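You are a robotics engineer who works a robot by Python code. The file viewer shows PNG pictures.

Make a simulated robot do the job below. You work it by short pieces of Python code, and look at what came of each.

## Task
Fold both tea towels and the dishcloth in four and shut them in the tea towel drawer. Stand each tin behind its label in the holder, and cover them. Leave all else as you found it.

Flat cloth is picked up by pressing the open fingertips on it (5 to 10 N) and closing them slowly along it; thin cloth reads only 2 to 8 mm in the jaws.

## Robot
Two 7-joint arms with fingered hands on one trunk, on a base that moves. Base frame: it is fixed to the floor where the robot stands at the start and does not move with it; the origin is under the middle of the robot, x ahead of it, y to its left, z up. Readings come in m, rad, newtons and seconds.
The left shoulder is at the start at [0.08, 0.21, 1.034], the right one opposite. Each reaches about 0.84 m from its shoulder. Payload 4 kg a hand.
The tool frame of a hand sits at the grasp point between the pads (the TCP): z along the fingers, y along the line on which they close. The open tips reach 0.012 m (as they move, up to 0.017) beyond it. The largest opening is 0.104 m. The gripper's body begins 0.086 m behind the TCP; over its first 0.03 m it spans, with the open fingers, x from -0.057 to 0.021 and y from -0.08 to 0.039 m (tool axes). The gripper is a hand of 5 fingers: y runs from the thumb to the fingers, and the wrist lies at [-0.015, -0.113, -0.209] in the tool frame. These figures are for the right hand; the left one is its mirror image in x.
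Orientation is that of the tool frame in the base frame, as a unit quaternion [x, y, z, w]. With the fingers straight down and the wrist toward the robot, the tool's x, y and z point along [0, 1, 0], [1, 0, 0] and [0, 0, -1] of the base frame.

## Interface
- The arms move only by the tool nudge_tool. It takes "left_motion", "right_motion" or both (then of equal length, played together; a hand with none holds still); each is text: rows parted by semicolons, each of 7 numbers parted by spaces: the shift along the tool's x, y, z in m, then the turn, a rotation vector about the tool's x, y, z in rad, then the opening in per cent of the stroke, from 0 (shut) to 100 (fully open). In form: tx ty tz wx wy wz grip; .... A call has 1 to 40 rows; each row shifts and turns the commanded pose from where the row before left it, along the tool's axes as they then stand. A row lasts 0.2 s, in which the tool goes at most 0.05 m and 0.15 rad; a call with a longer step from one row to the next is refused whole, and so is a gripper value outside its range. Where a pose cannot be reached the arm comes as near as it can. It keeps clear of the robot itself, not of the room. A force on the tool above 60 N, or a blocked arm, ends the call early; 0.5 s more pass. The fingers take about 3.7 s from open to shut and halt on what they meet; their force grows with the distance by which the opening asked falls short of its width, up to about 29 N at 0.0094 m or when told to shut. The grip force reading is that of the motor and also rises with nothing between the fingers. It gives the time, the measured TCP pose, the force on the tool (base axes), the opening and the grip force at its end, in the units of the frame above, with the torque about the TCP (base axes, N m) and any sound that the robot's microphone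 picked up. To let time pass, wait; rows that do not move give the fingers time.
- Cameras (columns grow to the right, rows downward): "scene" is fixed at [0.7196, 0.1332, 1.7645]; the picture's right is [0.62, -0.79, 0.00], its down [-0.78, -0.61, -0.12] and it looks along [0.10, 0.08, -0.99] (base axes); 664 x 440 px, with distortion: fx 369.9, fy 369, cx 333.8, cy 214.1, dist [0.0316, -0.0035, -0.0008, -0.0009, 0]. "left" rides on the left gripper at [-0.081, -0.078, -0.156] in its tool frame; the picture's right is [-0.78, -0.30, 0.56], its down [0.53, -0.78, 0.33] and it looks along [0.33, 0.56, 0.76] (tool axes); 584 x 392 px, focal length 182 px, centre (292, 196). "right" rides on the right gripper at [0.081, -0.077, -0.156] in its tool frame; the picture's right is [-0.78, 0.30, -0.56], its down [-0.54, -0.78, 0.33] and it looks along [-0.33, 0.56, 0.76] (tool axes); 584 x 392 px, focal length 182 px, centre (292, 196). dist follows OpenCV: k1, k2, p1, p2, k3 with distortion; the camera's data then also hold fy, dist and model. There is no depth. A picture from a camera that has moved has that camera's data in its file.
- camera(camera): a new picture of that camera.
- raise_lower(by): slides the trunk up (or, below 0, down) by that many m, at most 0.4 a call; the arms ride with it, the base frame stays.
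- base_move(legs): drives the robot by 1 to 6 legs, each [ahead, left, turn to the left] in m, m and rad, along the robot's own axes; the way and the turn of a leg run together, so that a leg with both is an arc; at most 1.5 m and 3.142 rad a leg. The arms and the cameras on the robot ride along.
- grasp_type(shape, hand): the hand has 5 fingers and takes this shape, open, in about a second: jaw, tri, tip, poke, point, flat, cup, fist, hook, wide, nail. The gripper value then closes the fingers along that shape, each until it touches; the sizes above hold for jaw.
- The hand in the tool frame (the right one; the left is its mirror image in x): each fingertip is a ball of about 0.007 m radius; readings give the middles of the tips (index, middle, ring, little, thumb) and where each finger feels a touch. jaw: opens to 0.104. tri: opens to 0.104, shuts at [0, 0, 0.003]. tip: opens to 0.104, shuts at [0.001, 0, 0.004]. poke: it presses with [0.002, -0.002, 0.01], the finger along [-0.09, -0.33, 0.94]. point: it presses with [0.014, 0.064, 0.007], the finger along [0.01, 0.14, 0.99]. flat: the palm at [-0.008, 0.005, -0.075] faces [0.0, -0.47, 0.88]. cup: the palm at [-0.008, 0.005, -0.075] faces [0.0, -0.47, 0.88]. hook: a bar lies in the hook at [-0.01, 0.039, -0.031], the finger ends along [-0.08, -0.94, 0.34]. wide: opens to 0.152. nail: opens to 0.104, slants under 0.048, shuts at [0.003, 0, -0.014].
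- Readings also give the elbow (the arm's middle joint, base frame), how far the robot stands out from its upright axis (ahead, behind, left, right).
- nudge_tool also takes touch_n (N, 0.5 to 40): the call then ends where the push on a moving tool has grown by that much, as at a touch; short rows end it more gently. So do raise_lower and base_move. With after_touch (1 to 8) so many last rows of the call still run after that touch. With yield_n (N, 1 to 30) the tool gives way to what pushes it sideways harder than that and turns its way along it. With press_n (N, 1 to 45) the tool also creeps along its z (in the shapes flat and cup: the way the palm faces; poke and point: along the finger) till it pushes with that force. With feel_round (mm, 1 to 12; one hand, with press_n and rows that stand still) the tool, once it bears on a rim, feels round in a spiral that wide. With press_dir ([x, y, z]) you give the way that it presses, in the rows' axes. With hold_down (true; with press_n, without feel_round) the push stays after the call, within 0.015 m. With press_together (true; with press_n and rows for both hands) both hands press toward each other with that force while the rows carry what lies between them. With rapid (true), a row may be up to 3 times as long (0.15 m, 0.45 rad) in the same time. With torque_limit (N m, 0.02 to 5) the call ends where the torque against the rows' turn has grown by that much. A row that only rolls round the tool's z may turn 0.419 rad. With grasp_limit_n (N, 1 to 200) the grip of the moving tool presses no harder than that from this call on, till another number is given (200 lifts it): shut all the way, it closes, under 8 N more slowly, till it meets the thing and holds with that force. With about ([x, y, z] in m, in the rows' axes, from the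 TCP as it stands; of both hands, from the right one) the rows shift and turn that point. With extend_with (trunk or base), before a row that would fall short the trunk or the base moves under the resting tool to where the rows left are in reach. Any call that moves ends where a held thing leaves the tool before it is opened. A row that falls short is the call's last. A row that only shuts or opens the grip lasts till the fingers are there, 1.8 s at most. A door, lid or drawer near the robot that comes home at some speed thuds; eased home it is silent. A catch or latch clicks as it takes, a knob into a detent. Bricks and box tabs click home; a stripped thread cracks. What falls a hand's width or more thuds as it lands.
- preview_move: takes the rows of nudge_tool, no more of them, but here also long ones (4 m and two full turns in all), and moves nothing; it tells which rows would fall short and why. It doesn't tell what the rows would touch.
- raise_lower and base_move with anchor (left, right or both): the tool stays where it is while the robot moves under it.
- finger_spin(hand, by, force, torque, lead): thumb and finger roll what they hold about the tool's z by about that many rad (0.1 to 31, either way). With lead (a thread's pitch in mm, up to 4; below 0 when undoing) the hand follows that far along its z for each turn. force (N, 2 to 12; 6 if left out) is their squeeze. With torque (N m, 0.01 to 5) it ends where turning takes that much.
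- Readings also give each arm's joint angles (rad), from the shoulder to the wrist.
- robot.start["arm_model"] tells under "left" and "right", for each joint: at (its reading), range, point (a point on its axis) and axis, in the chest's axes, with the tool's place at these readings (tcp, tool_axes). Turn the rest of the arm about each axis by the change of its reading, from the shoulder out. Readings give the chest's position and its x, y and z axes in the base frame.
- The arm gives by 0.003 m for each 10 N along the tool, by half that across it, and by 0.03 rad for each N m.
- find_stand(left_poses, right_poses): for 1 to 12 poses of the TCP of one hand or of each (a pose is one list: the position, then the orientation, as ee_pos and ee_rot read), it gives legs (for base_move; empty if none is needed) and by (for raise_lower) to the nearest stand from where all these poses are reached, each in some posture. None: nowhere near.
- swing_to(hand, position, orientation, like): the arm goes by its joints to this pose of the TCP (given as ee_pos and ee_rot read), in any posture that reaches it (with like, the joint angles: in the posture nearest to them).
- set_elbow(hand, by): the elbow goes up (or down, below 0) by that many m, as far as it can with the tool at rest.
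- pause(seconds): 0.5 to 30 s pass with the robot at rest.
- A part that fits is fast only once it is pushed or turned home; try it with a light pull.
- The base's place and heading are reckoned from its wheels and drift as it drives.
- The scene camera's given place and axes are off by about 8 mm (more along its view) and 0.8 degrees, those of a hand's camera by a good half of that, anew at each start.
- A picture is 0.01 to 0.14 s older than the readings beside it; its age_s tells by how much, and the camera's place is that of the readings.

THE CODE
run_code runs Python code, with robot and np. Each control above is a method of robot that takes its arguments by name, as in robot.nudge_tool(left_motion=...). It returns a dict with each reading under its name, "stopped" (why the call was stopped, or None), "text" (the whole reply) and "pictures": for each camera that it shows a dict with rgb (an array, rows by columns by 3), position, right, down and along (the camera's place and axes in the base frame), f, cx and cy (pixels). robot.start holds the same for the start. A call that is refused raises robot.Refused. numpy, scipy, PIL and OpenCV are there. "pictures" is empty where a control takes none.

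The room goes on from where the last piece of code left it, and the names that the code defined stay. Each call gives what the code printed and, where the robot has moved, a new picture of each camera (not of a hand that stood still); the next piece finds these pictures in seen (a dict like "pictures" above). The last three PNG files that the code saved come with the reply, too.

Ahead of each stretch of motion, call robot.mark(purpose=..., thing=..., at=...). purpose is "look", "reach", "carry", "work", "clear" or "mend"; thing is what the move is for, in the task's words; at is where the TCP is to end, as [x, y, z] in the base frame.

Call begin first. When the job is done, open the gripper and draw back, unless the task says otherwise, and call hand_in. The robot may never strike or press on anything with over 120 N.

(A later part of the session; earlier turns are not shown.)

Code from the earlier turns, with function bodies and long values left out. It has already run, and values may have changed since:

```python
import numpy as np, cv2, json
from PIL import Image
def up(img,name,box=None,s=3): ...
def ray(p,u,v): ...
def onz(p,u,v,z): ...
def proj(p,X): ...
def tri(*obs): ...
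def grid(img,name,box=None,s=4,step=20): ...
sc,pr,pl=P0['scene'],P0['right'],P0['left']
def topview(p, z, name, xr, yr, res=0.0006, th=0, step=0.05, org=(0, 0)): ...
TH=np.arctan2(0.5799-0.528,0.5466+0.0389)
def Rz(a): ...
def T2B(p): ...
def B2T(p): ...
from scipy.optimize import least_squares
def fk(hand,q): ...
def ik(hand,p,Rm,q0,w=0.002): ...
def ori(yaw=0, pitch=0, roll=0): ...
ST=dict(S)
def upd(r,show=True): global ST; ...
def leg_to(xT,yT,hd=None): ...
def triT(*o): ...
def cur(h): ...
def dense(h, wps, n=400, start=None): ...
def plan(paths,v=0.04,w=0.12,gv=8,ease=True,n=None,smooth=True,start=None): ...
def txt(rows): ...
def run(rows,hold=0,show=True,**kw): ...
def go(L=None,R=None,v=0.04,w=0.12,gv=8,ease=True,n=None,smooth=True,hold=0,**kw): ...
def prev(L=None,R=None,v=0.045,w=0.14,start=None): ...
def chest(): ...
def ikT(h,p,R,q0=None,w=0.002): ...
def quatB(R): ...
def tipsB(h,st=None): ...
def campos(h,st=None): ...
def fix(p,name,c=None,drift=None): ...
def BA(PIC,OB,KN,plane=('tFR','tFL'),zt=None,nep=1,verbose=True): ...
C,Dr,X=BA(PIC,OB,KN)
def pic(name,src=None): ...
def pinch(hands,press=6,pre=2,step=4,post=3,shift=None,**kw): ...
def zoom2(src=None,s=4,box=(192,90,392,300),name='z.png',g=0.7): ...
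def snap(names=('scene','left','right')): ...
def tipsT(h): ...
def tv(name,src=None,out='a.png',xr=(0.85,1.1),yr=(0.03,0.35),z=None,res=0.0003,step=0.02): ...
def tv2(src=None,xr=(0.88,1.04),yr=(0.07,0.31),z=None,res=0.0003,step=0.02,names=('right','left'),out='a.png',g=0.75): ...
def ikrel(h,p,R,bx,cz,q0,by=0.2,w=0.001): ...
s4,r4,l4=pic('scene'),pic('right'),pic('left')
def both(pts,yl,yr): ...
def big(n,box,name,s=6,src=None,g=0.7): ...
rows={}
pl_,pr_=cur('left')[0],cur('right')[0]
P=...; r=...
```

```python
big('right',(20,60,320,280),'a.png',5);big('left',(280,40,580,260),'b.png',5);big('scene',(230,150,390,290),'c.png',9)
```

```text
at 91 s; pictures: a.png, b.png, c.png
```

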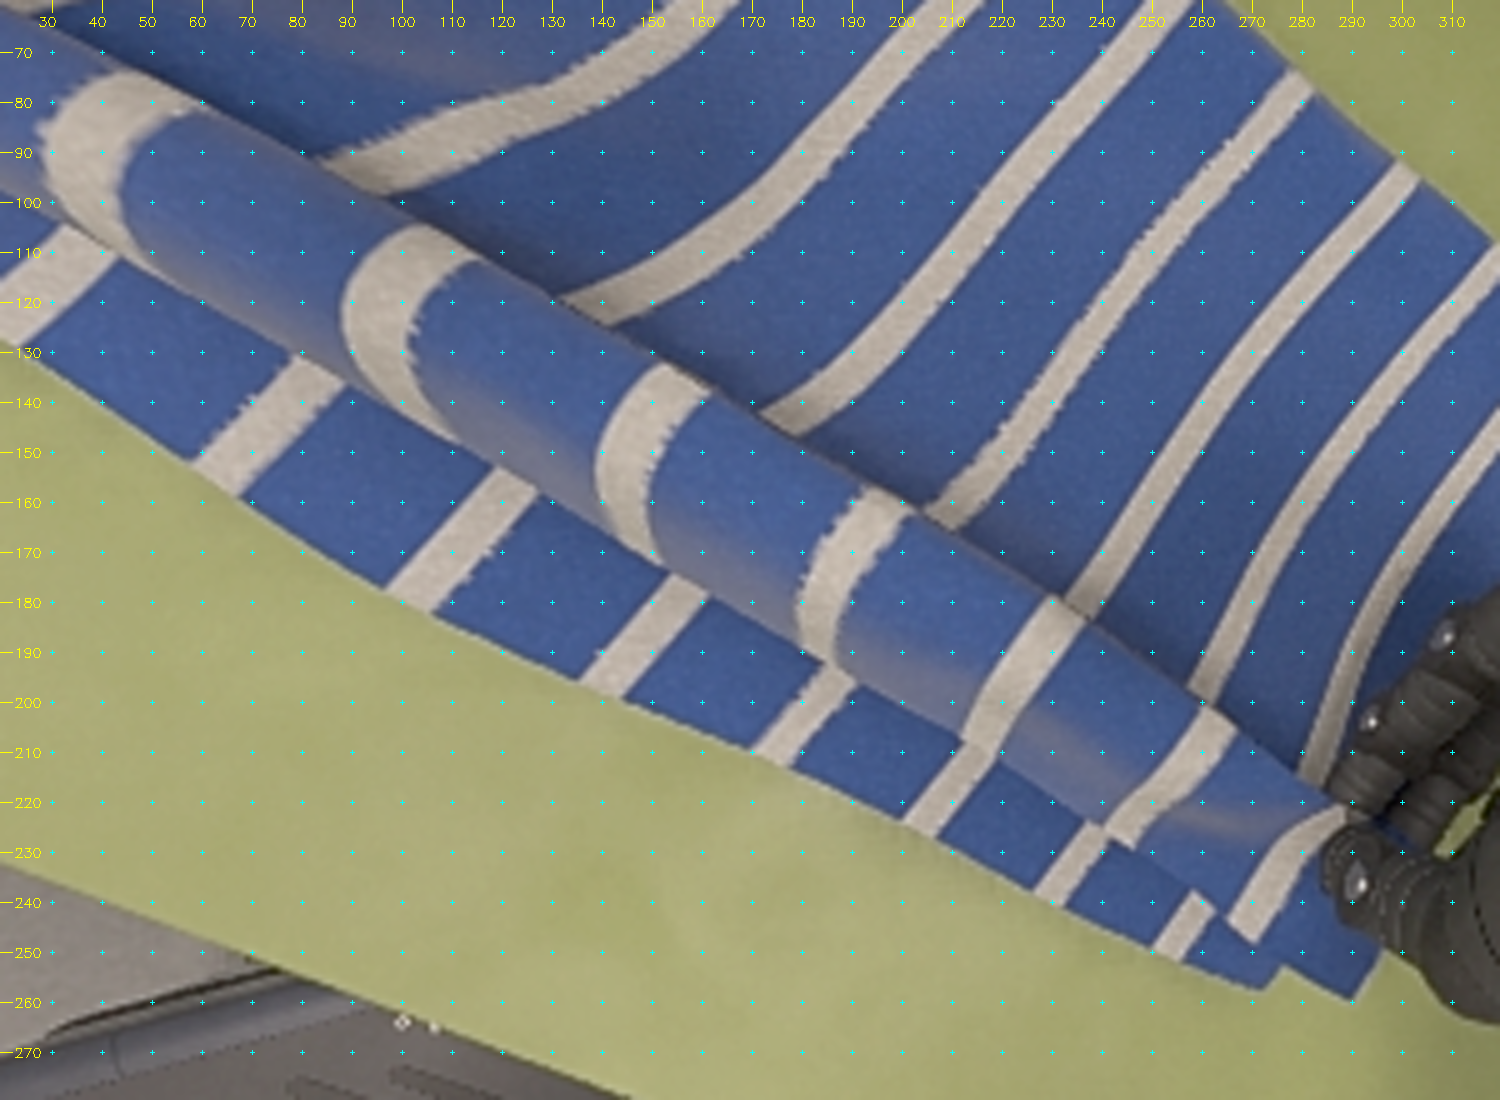

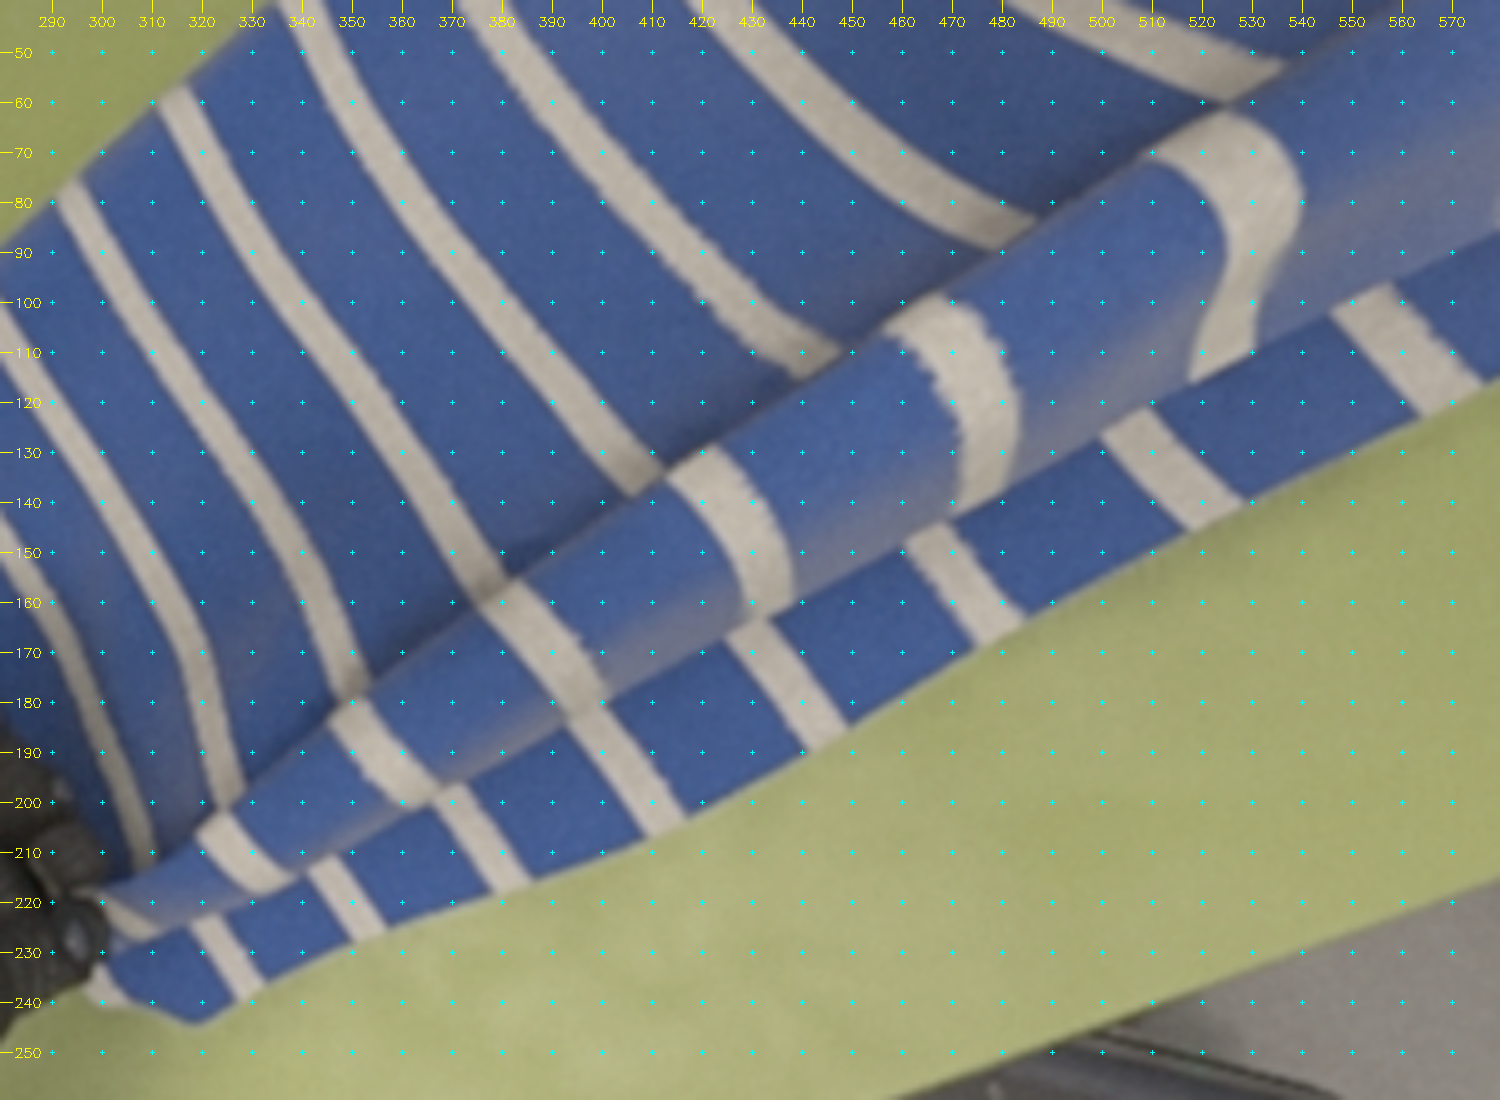

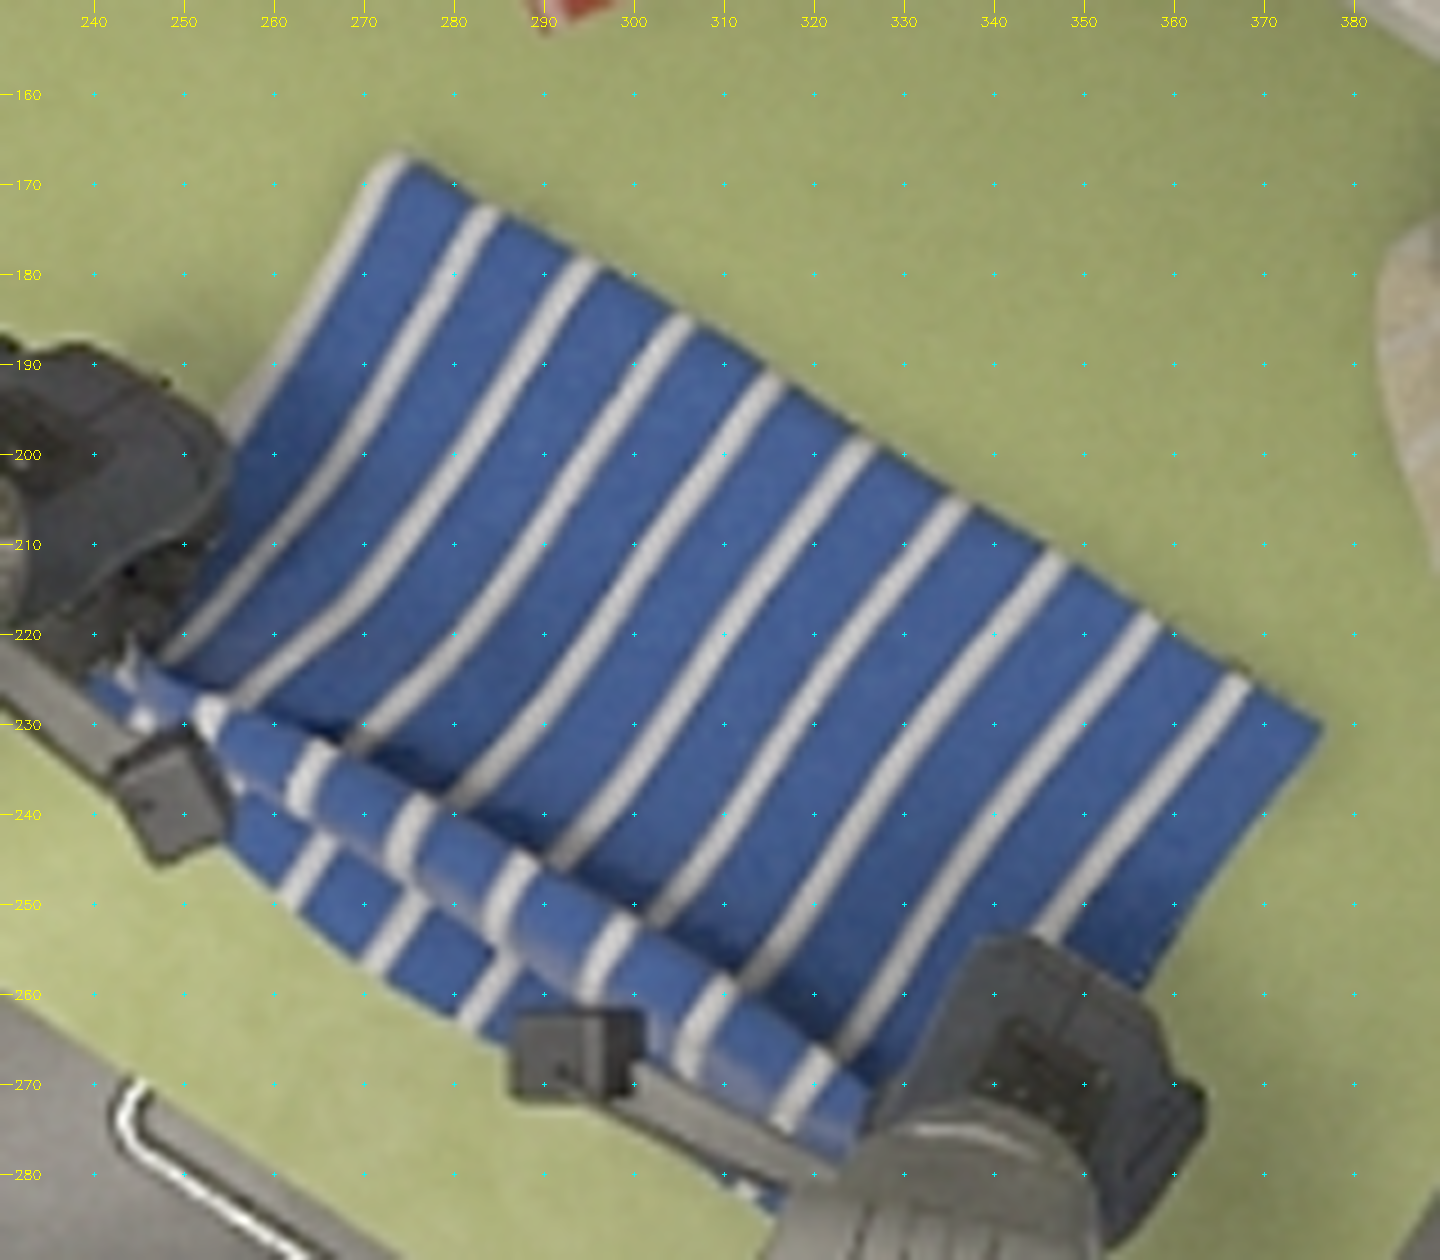

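```python
s5,r5,l5=pic('scene'),pic('right'),pic('left')
print('hem',[B2T(onz(r5,u,v,.742)).round(4) for u,v in((272,257.5),(203,225.5),(139.5,197.5),(63,155.5))],[B2T(onz(l5,u,v,.742)).round(4) for u,v in((330,238),(382,217))])
print('edge s4',triT((r5,183.5,192),(l5,524,113)),'s5',triT((r5,148,171),(l5,476,140)),'s6',triT((r5,106,146),(l5,433,162)))
print('fold',B2T(onz(s5,376.5,230.5,.755)),B2T(onz(s5,273,166.5,.755)),B2T(onz(s5,325.5,198,.755)))
```

```text
hem [array([0.6398, 0.033 , 0.742 ]), array([0.6368, 0.1267, 0.742 ]), array([0.6333, 0.1923, 0.742 ]), array([0.6363, 0.2583, 0.742 ])] [array([0.6423, 0.3264, 0.742 ]), array([0.6357, 0.2598, 0.742 ])]
edge s4 (array([0.6598, 0.1543, 0.8123]), [0.0006, 0.0006]) s5 (array([0.6603, 0.1808, 0.8118]), [0.001, 0.001]) s6 (array([0.6615, 0.208 , 0.8121]), [0.0008, 0.0008])
fold [0.8494 0.0206 0.755 ] [0.8479 0.3584 0.755 ] [0.8509 0.1867 0.755 ]
at 91 s; pictures: none, as the robot has not moved
```

```python
E=triT((r5,148,171),(l5,433,162))[0];print(E,triT((r5,183.5,192),(l5,476,140)),triT((r5,106,146),(l5,397,181)))
dx=0.632-E[0];zt_=0.80-(E[2]-0.744);print(dx,zt_)
pts=[(0.68+dx,0.795,-22),(0.68+dx,zt_,-22),(0.68+dx+0.014,max(0.761,zt_-0.009),-14),(0.68+dx+0.024,0.757,-3)]
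Lp=[([x-0.003,0.336,z],ori(0,p)) for x,z,p in pts];Rp=[([x+0.001,0.054,z],ori(0,p)) for x,z,p in pts]
r=go(L=Lp,R=Rp,v=0.01,w=0.08)
P=snap();zoom2(P,s=2,box=(80,60,500,330))
tv2(P,xr=(0.60,0.76),yr=(-0.0,0.40),res=0.0003,step=0.02,names=('right','left'))
```

```text
[0.6606 0.1943 0.7652] (array([0.6591, 0.16  , 0.7663]), [0.0001, 0.0001]) (array([0.662 , 0.2286, 0.7675]), [0.0002, 0.0002])
-0.02863746963970204 0.778829532756568
t 93.5 stopped None
  left T [0.6726 0.3362 0.7569] F [-0.2 -0.4  1.4] gap 0.0053 gf 9.0 elb [0.31 0.46 1.07] q [ 0.43  0.35 -0.95  0.96 -0.04 -0.65  0.59]
  right T [0.6763 0.0538 0.7566] F [-0.7  2.7  2.7] gap 0.0078 gf 8.2 elb [ 0.31 -0.06  1.07] q [ 0.43  0.35 -0.92  0.95 -0.01 -0.64  0.54]
  >> ["left joints allow a turn about the tool's z of: [1.396, -1.396]", "right joints allow a turn about the tool's z of: [1.396, -1.396]"]
at 94 s; pictures: scene, right, left, z.png, a.png
```

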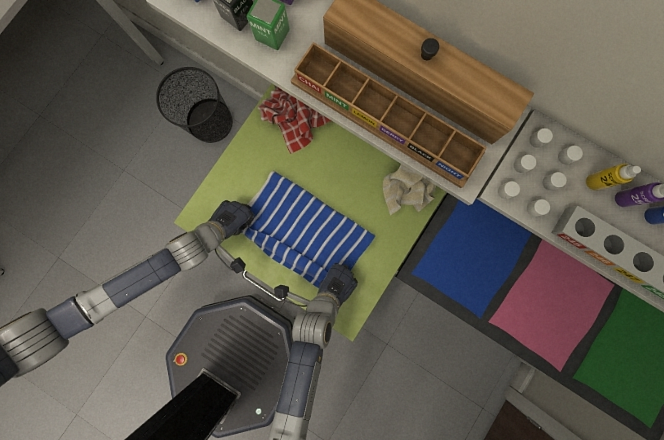

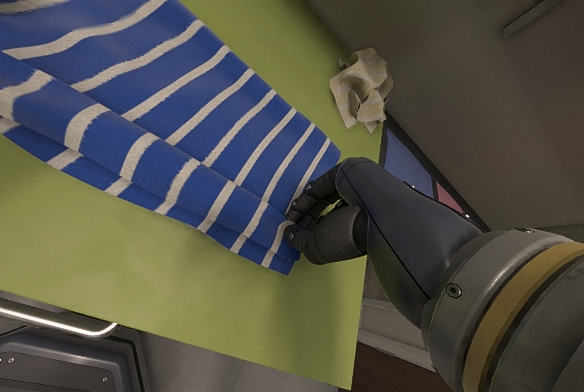

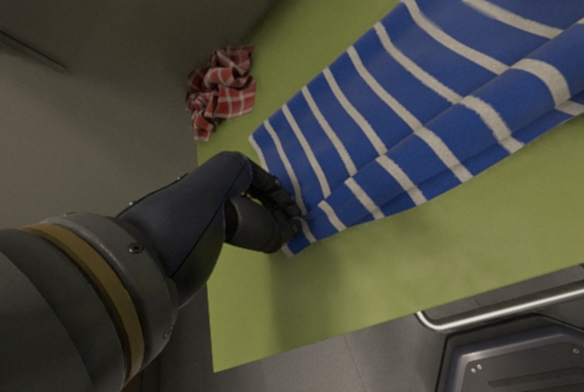

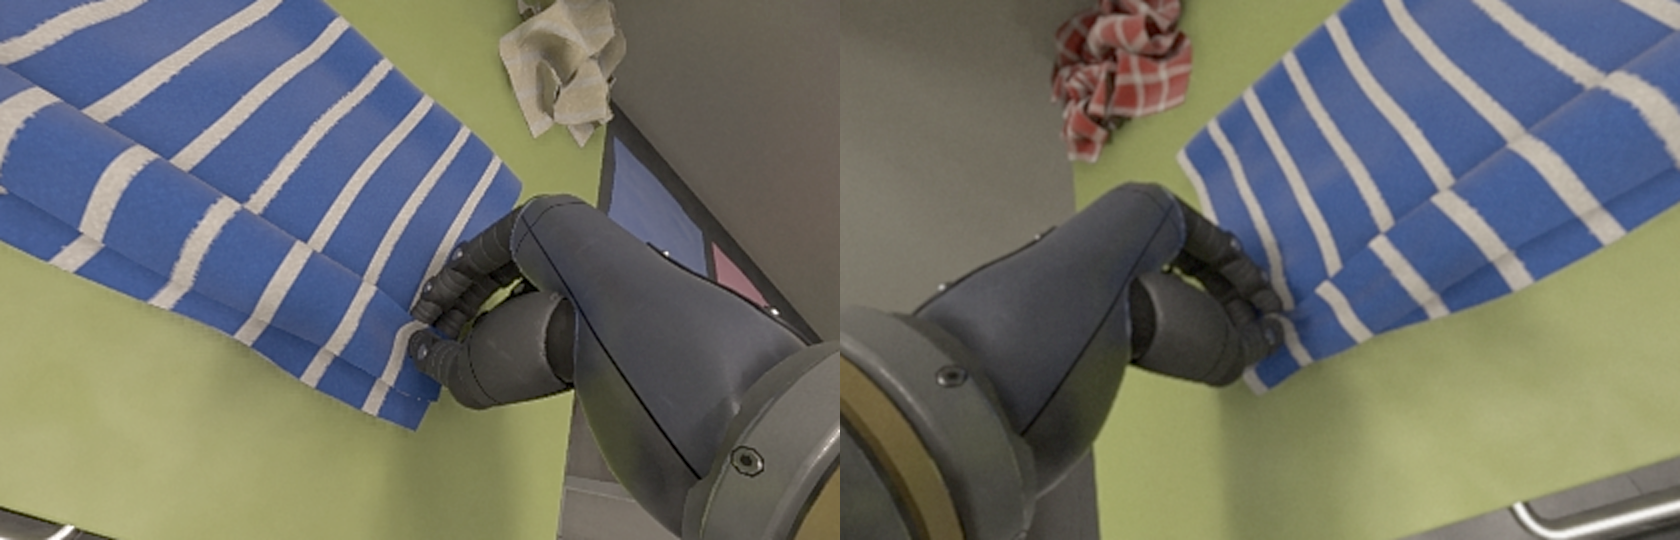

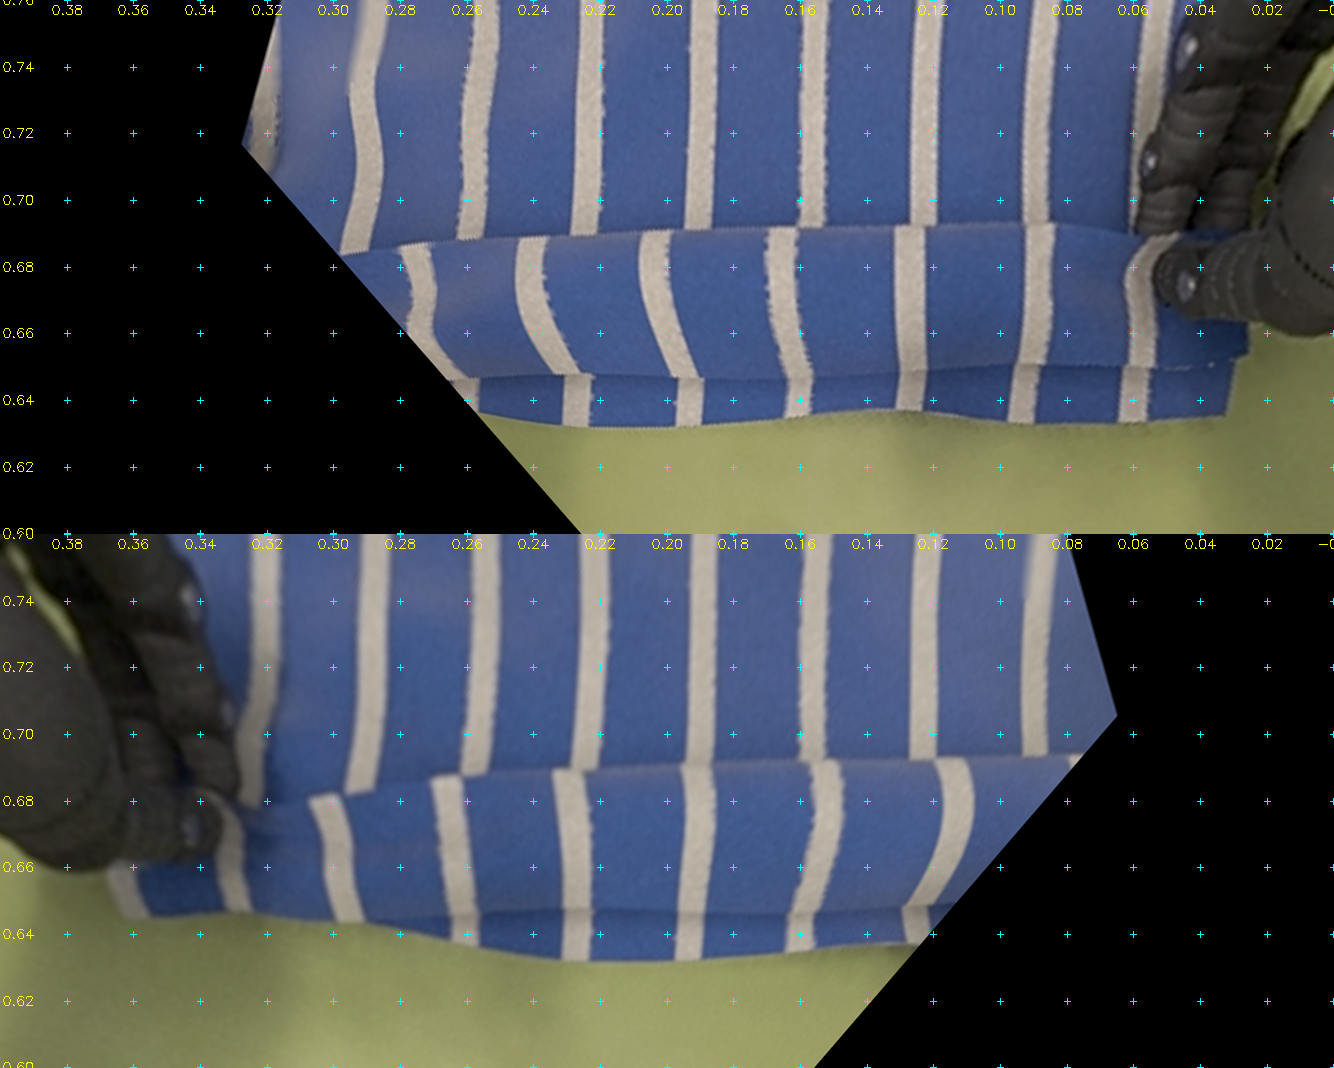

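```python
robot.mark(purpose='clear',thing='blue tea towel',at=T2B([0.63,0.04,0.83]).tolist())
GR={'left':5.,'right':7.}
r=go(L=[([0.660,0.336,0.757],ori(0,-1),32),([0.655,0.34,0.785],ori(0,0),40),([0.63,0.40,0.86],ori(0,5),50)],R=[([0.663,0.054,0.757],ori(0,-1),32),([0.658,0.05,0.785],ori(0,0),40),([0.62,0.04,0.83],ori(0,10),50)],gv=5,v=0.03)
P=snap();tv('scene',P,'b.png',xr=(0.55,0.95),yr=(-0.08,0.48),res=0.0005,step=0.05)
P6=P
c0=B2T([ST['robot x, y, heading'][0],ST['robot x, y, heading'][1],0]);print(c0,np.degrees(ST['robot x, y, heading'][2]-TH))
big('right',(0,200,300,392),'a.png',5,P)
```

```text
t 96.3 stopped None
  left T [0.6294 0.4005 0.8595] F [-2.3  0.3  0.5] gap 0.0508 gf 0.1 elb [0.2  0.4  1.06] q [ 0.84 -0.06 -0.78  1.56  0.02 -0.79 -0.09]
  right T [0.6202 0.0405 0.8304] F [ 0.3  2.4 -0.5] gap 0.0508 gf 0.1 elb [0.17 0.02 1.06] q [ 0.74 -0.16 -0.75  1.48 -0.15 -0.54  0.04]
  >> ["left joints allow a turn about the tool's z of: [3.316, -2.793]", "right joints allow a turn about the tool's z of: [1.396, -3.665]"]
[0.1503 0.2047 0.    ] 0.09103681723025589
at 96 s; pictures: scene, right, left, b.png, a.png
```

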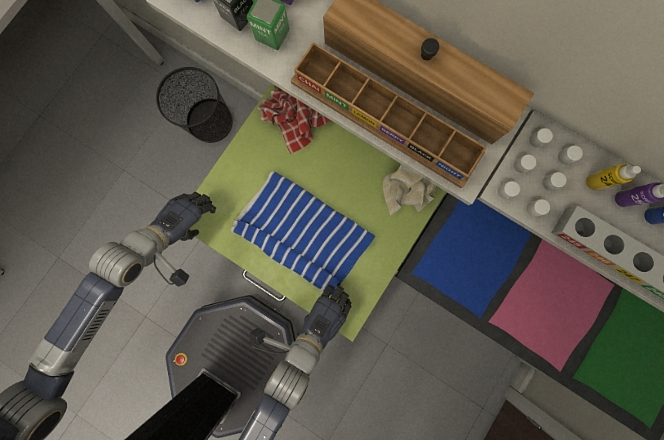

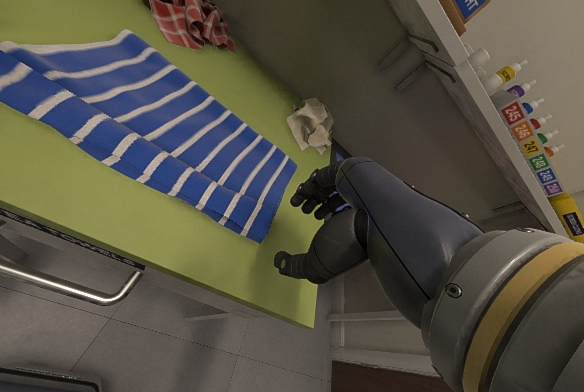

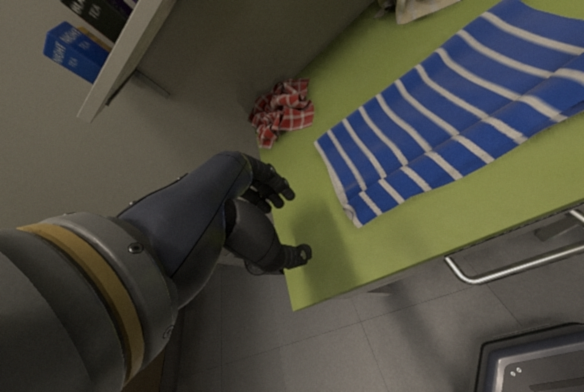

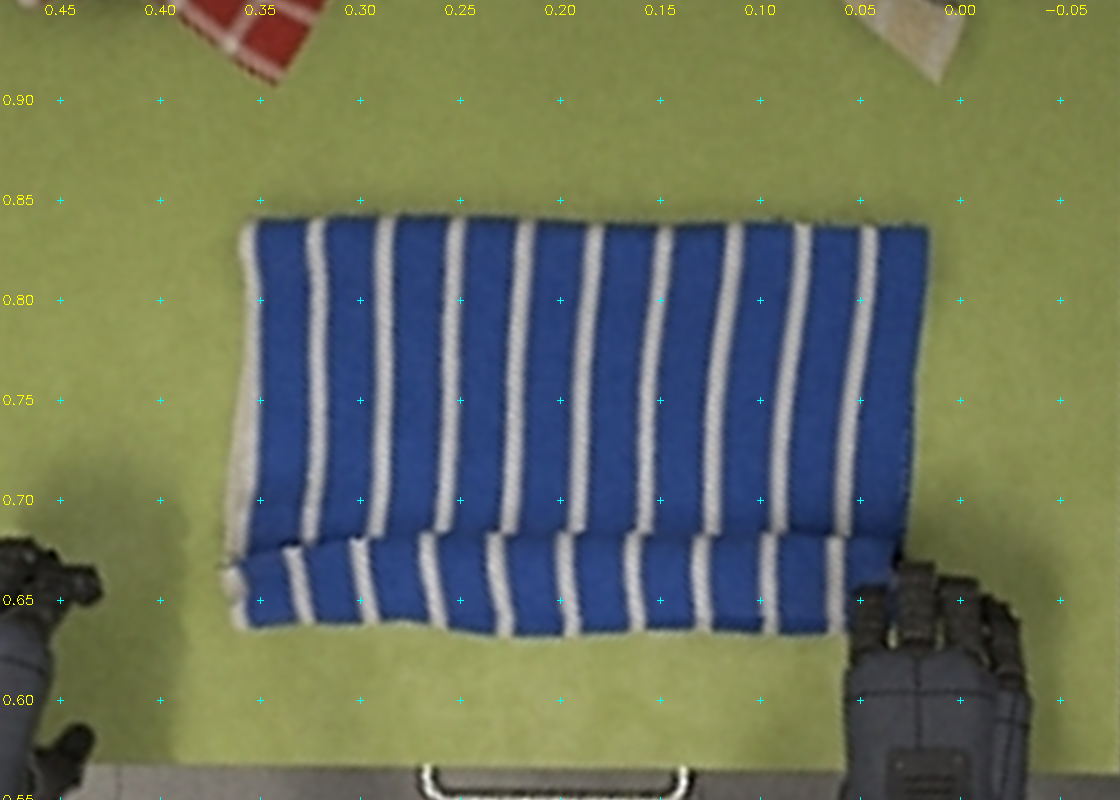

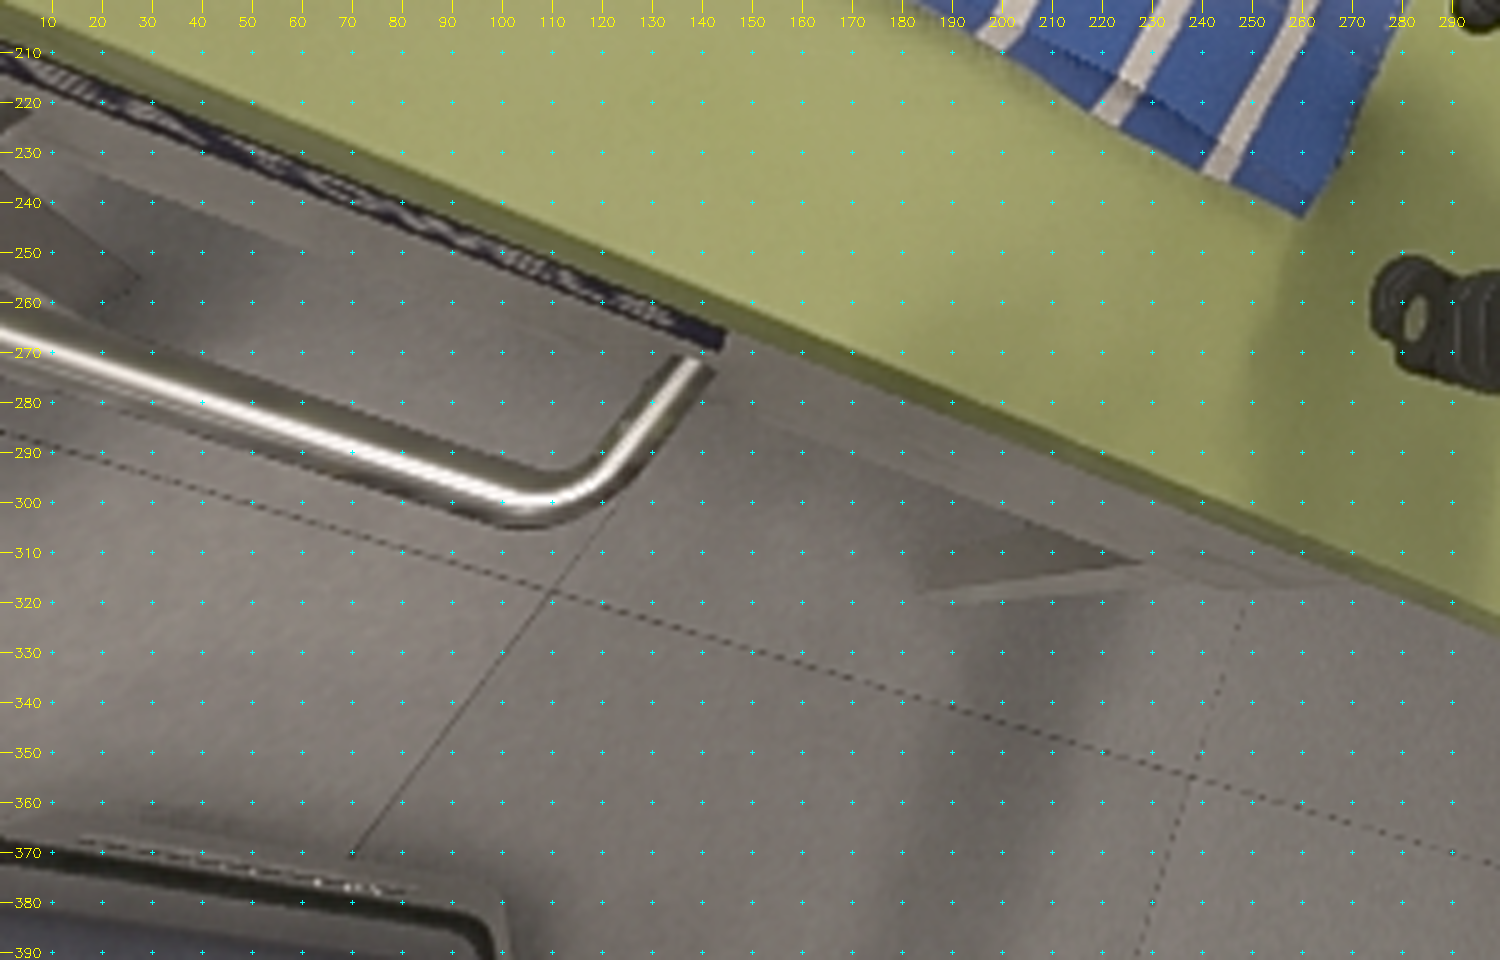

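```python
r6,l6=pic('right',P6),pic('left',P6)
r0f=fix(pr,'right',drift=Dr[0]);l0f=fix(pl,'left',drift=Dr[0])
obs=[(r6,2,268),(r6,95,299),(r4,45,342.5),(r4,98,355.3),(l4,480,346),(l4,533,335),(r0f,70,105.5),(r0f,150,147),(l0f,332,149),(l0f,383,105),(l6,480,279),(l6,570,252)]
def f(x):
    out=[]
    for p,u,v in obs:
        o,d=ray(p,u,v);o=B2T(o);d=B2T(d);a=np.array([0.0125,1,0]);n=np.cross(d,a);n/=np.linalg.norm(n)
        out.append(n@(o-np.array([x[0],0.21,x[1]])))
    return out
h=least_squares(f,[0.53,0.65]);print(h.x,np.round(h.fun,4))
print('legs',B2T(onz(r6,128,285,h.x[1])),B2T(onz(r6,139,272,h.x[1])),B2T(onz(l6,450,263,h.x[1])))
def onx(p,u,v,x):
    o,d=ray(p,u,v);o=B2T(o);d=B2T(d);return o+d*(x-o[0])/d[0]
def ony(p,u,v,y):
    o,d=ray(p,u,v);o=B2T(o);d=B2T(d);return o+d*(y-o[1])/d[1]
print('front BR',onx(r0f,250,194,0.569),'TR',onx(r0f,272,176.5,0.569),'table underside',onx(r0f,291,185,0.564),'BL',onx(l0f,272,197,0.574))
for bx in(0.15,0.05,0.0):
  for x in(0.53,0.40,0.27):
    for pit in(30,45):
        q,e,m,el=ikrel('right',[x,-0.18,0.65],ori(0,pit),bx,1.15,[1.0,0,-1.1,1.9,0,-1,0.2],by=-0.2) if 0 else ikrel('right',[x,0.2,0.65],ori(0,pit),bx,1.15,[1.0,0,-1.1,1.9,0,-1,0.2],by=0.205)
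        print(bx,x,pit,q.round(2),round(e,3),round(m,2),el.round(2))
```

```text
[0.531  0.6513] [ 0.0009 -0.0004 -0.001  -0.0021 -0.0008 -0.0008  0.0007  0.001  -0.0019  0.0013  0.0024  0.0007]
legs [0.5513 0.1439 0.6513] [0.5677 0.143  0.6513] [0.5623 0.285  0.6513]
front BR [ 0.569  -0.0392  0.5977] TR [ 0.569  -0.0428  0.7048] table underside [ 0.564  -0.0812  0.7195] BL [0.574  0.4553 0.6043]
0.15 0.53 30 [ 0.04 -0.31 -0.77  1.4  -1.62 -0.73  1.7 ] 0.0 0.84 [-0.03 -0.22 -0.28]
0.15 0.53 45 [ 0.81 -0.64 -0.77  1.17 -0.11  0.71 -0.37] 0.0 0.51 [-0.06 -0.08 -0.23]
0.15 0.4 30 [-0.38 -0.47 -0.74  1.45 -1.67 -1.1   1.89] 0.0 0.68 [-0.05 -0.28 -0.26]
0.15 0.4 45 [-0.48 -0.34 -0.83  1.18 -1.82 -1.4   2.16] 0.0 0.61 [-0.01 -0.28 -0.28]
0.15 0.27 30 [-0.55 -0.42 -1.12  1.31 -1.52 -1.61  2.05] 0.0 0.39 [-0.02 -0.3  -0.27]
0.15 0.27 45 [-0.31 -0.18 -1.75  0.99 -1.32 -1.99  2.25] 0.0 0.02 [ 0.04 -0.24 -0.3 ]
0.05 0.53 30 [ 1.03 -0.08 -1.69  1.24 -1.41 -0.64  1.58] 0.0 0.83 [ 0.05 -0.2  -0.3 ]
0.05 0.53 45 [ 1.24 -0.5  -1.16  1.02 -0.1   0.58 -0.39] 0.0 0.63 [ 0.01 -0.07 -0.26]
0.05 0.4 30 [-0.08 -0.36 -0.72  1.43 -1.65 -0.8   1.75] 0.0 0.79 [-0.04 -0.23 -0.28]
0.05 0.4 45 [ 0.72 -0.69 -0.7   1.19 -0.11  0.76 -0.36] 0.0 0.46 [-0.08 -0.09 -0.22]
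0.05 0.27 30 [-0.44 -0.48 -0.79  1.43 -1.66 -1.21  1.93] 0.0 0.67 [-0.05 -0.29 -0.26]
0.05 0.27 45 [-0.52 -0.33 -0.92  1.16 -1.76 -1.51  2.16] 0.0 0.49 [-0.01 -0.28 -0.28]
0.0 0.53 30 [ 1.63 -0.26 -1.98  1.11 -1.61 -0.42  1.52] 0.0 0.24 [ 0.06 -0.14 -0.29]
0.0 0.53 45 [ 1.56 -0.49 -1.4   0.9  -0.17  0.56 -0.36] 0.0 0.3 [ 0.06 -0.07 -0.26]
0.0 0.4 30 [ 0.99 -0.76 -0.82  1.38 -0.24  0.26 -0.38] 0.0 0.39 [-0.05 -0.04 -0.21]
0.0 0.4 45 [ 0.87 -0.61 -0.83  1.15 -0.1   0.68 -0.37] 0.0 0.54 [-0.05 -0.08 -0.24]
0.0 0.27 30 [-0.33 -0.45 -0.72  1.45 -1.67 -1.03  1.87] 0.0 0.7 [-0.05 -0.27 -0.26]
0.0 0.27 45 [-0.45 -0.33 -0.79  1.19 -1.85 -1.33  2.15] 0.0 0.68 [-0.02 -0.27 -0.28]
at 96 s; pictures: none, as the robot has not moved
```

```python
s6=pic('scene',P6)
big('scene',(60,280,340,440),'a.png',6,P6,g=0.5)
for z in(0.2,0.25,0.3): print(z,B2T(onz(s6,203,369.5,z)),B2T(onz(s6,241,394,z)),B2T(onz(s6,247,297,z)))
topview(fix(sc,'scene'),0.0,'b.png',(-0.9,0.7),(-0.8,1.3),res=0.0015,th=TH,step=0.2);
```

```text
0.2 [0.0587 0.2901 0.2   ] [0.0629 0.1075 0.2   ] [0.3909 0.3015 0.2   ]
0.25 [0.0802 0.2831 0.25  ] [0.0843 0.1063 0.25  ] [0.4018 0.2941 0.25  ]
0.3 [0.1017 0.2761 0.3   ] [0.1057 0.1052 0.3   ] [0.4127 0.2868 0.3   ]
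at 96 s; pictures: a.png, b.png
```

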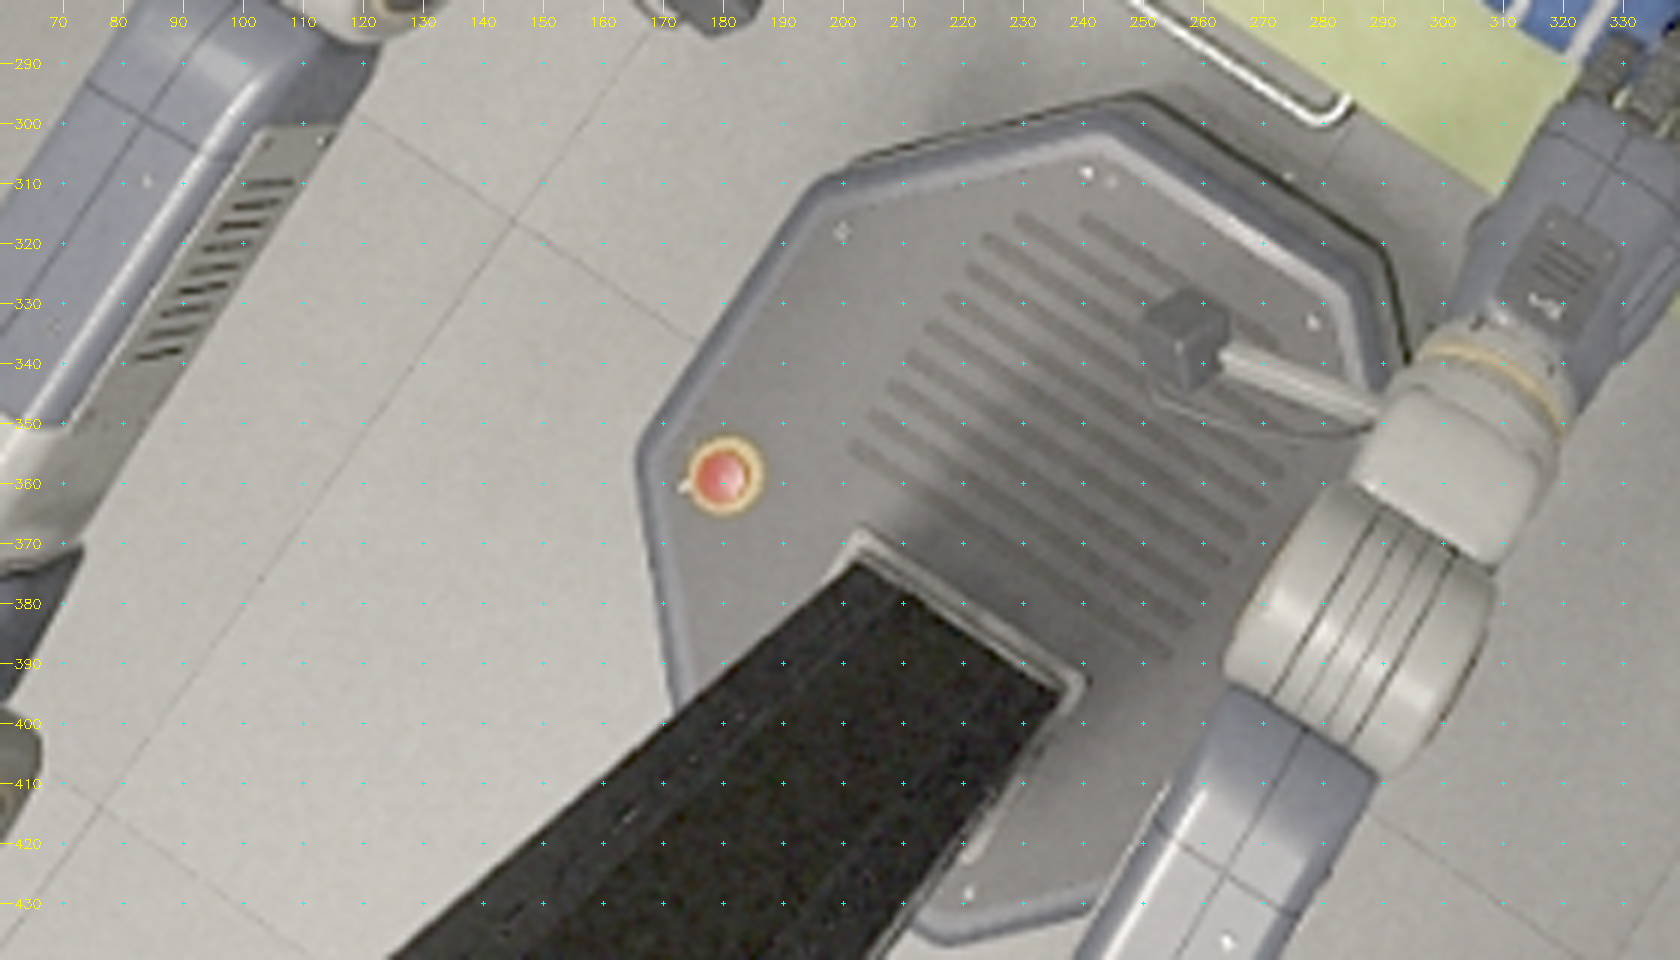

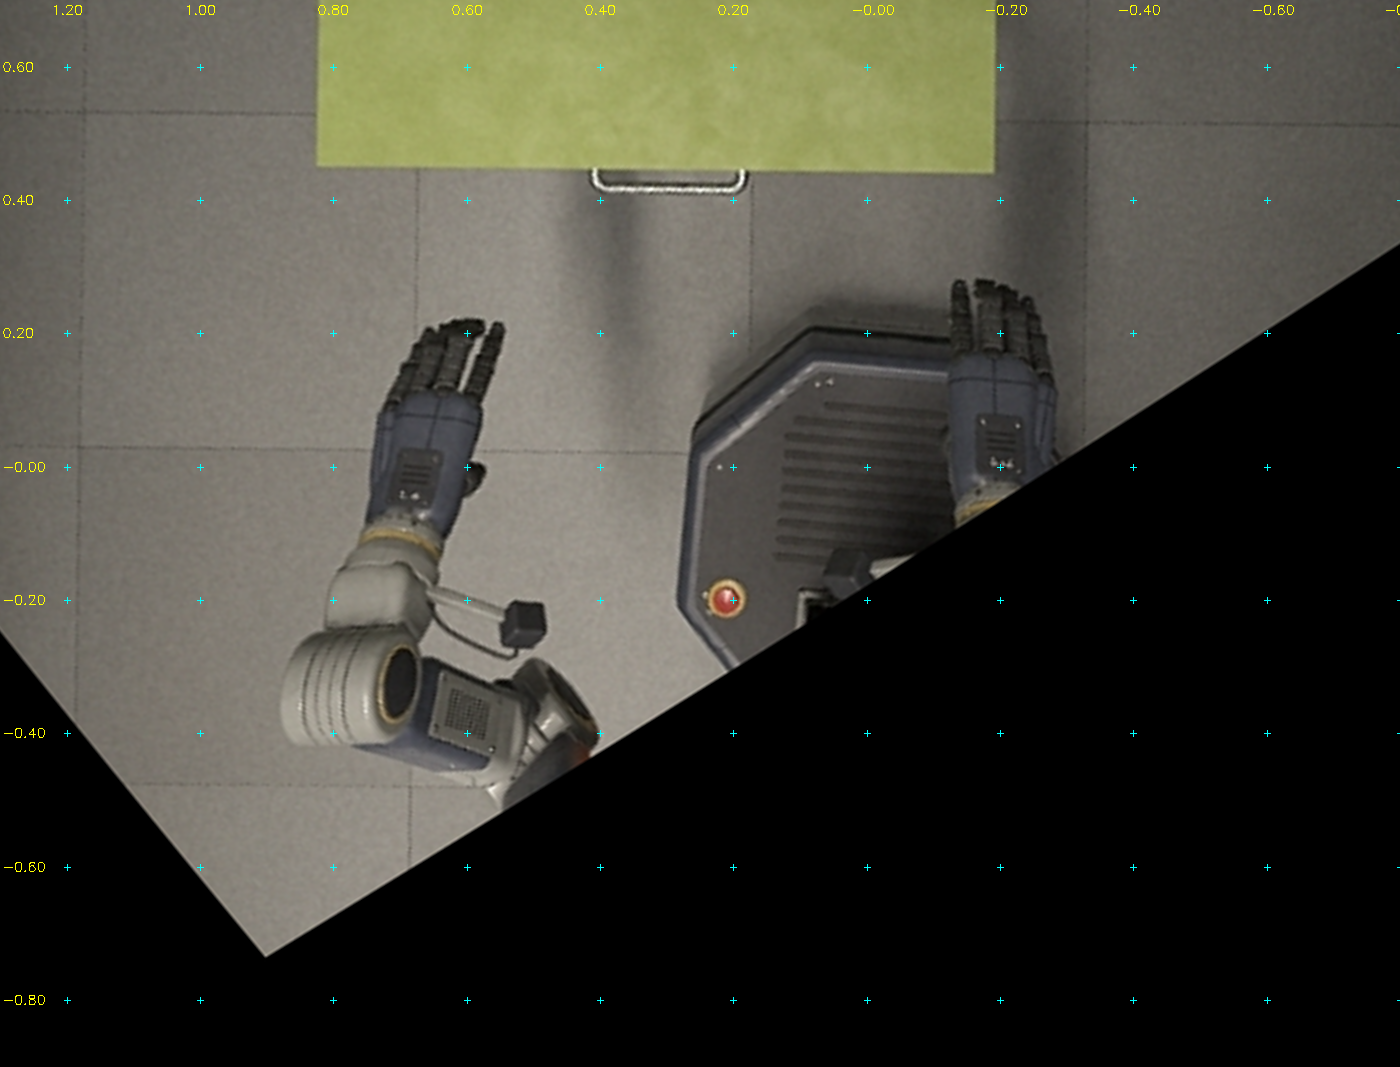

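```python
robot.mark(purpose='reach',thing='tea towel drawer',at=T2B([0.533,0.215,0.649]).tolist())
r=upd(robot.base_move(legs=[leg_to(0.01,0.215,TH-np.radians(0.7))]))
r=upd(robot.raise_lower(by=-0.17,anchor='left'))
RH=ori(-0.7,35)
Rp=[([0.485,0.20,0.69],RH,38),([0.507,0.218,0.683],RH,30)]
pv=prev(None,Rp+[([0.533,0.218,0.649],RH),([0.27,0.221,0.649],RH)])
```

```text
t 98.2 stopped None
  left T [0.4872 0.404  0.8591] F [-1.4 -0.6  0.5] gap 0.0508 gf 0.0 elb [0.06 0.41 1.06] q [ 0.84 -0.06 -0.78  1.56  0.02 -0.78 -0.09]
  right T [0.4719 0.0444 0.8307] F [0.2 1.  0.7] gap 0.0508 gf 0.1 elb [0.02 0.03 1.06] q [ 0.74 -0.16 -0.75  1.48 -0.15 -0.54  0.04]
t 101.3 stopped None
  left T [0.4875 0.4036 0.8602] F [-1.   0.4 -1. ] gap 0.0508 gf 0.0 elb [0.11 0.46 0.89] q [ 0.76  0.21 -0.82  1.98  0.08 -1.39  0.12]
  right T [0.4723 0.0444 0.6613] F [0.8 0.8 2. ] gap 0.0508 gf 0.1 elb [0.03 0.03 0.89] q [ 0.74 -0.16 -0.75  1.48 -0.15 -0.55  0.04]
every row is in reach
right fingertips at the last pose, as now bent (base frame): [[0.278, 0.252, 0.664], [0.279, 0.235, 0.664], [0.278, 0.218, 0.667], [0.274, 0.203, 0.678], [0.224, 0.242, 0.627]]
at 101 s; pictures: scene, right, left
```

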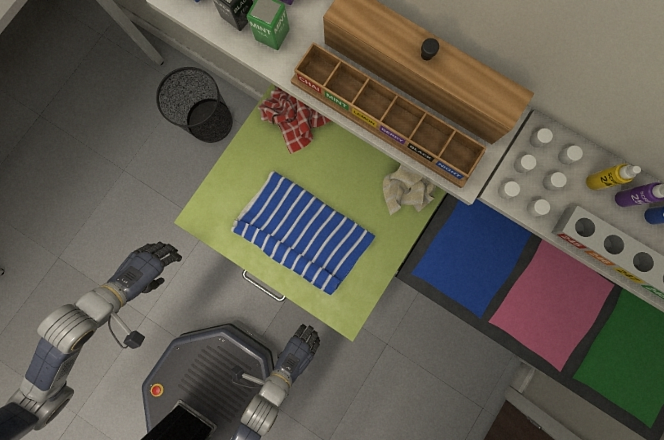

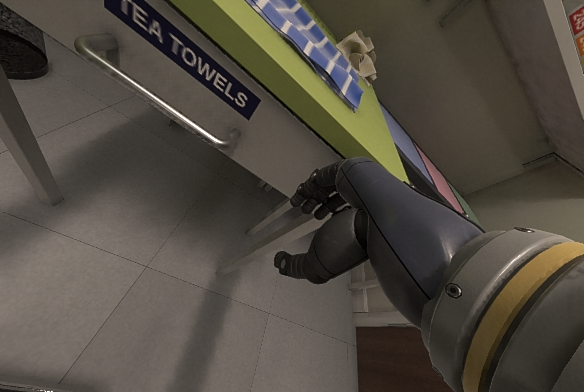

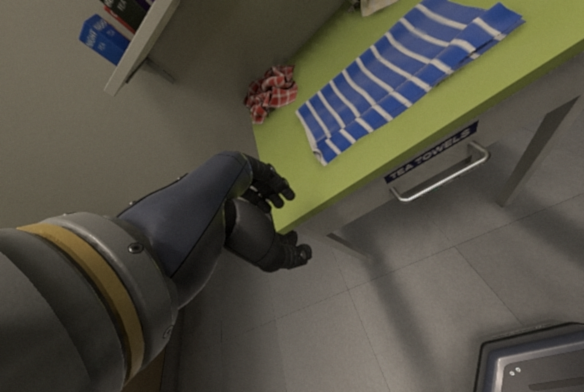

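```python
r7,l7=pic('right'),pic('left')
r=go(R=Rp,v=0.035)
P=snap(('right',));r8=pic('right',P)
def draw(p,segs,name,box=None,s=4,g=0.7,pts=None):
    box=box or (0,0,p['rgb'].shape[1],p['rgb'].shape[0])
    im=(255*(p['rgb'][box[1]:box[3],box[0]:box[2]]/255.)**g).astype(np.uint8);im=cv2.resize(im,None,fx=s,fy=s,interpolation=cv2.INTER_CUBIC)
    for sg in segs:
        uv=(proj(p,[T2B(x) for x in sg])-box[:2]+.5)*s
        if len(sg)==1: cv2.drawMarker(im,tuple(uv[0].round().astype(int).tolist()),(255,0,255),cv2.MARKER_CROSS,12,1)
        else: cv2.polylines(im,[uv.round().astype(np.int32)],False,(255,0,255),1,cv2.LINE_AA)
    if name: Image.fromarray(im).save(name)
    return im
HB=[[0.57,0.143,0.6513],[0.530,0.143,0.6513],[0.532,0.285,0.6513],[0.572,0.285,0.6513]]
TE=[[0.5635,-0.08,0.74],[0.5702,0.509,0.74]]
draw(r7,[HB,TE],'a.png',(40,0,420,230),3.5);draw(l7,[HB,TE],'b.png',(260,60,584,260),4);draw(r8,[HB,TE],'c.png',(120,80,420,330),4);
```

```text
t 103.5 stopped None
  left T [0.487  0.4046 0.8593] F [-0.3  1.4 -0.3] gap 0.0508 gf 0.1 elb [0.11 0.46 0.89] q [ 0.76  0.2  -0.82  1.98  0.08 -1.39  0.12]
  right T [0.5072 0.2181 0.6827] F [-1.5  2.3  1.5] gap 0.0303 gf 0.0 elb [0.07 0.23 0.99] q [ 1.58 -0.84 -0.94  1.09 -1.06  0.46  0.06]
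  >> ["right joints allow a turn about the tool's z of: [1.222, -0.524]"]
at 104 s; pictures: scene, right, a.png, b.png, c.png
```

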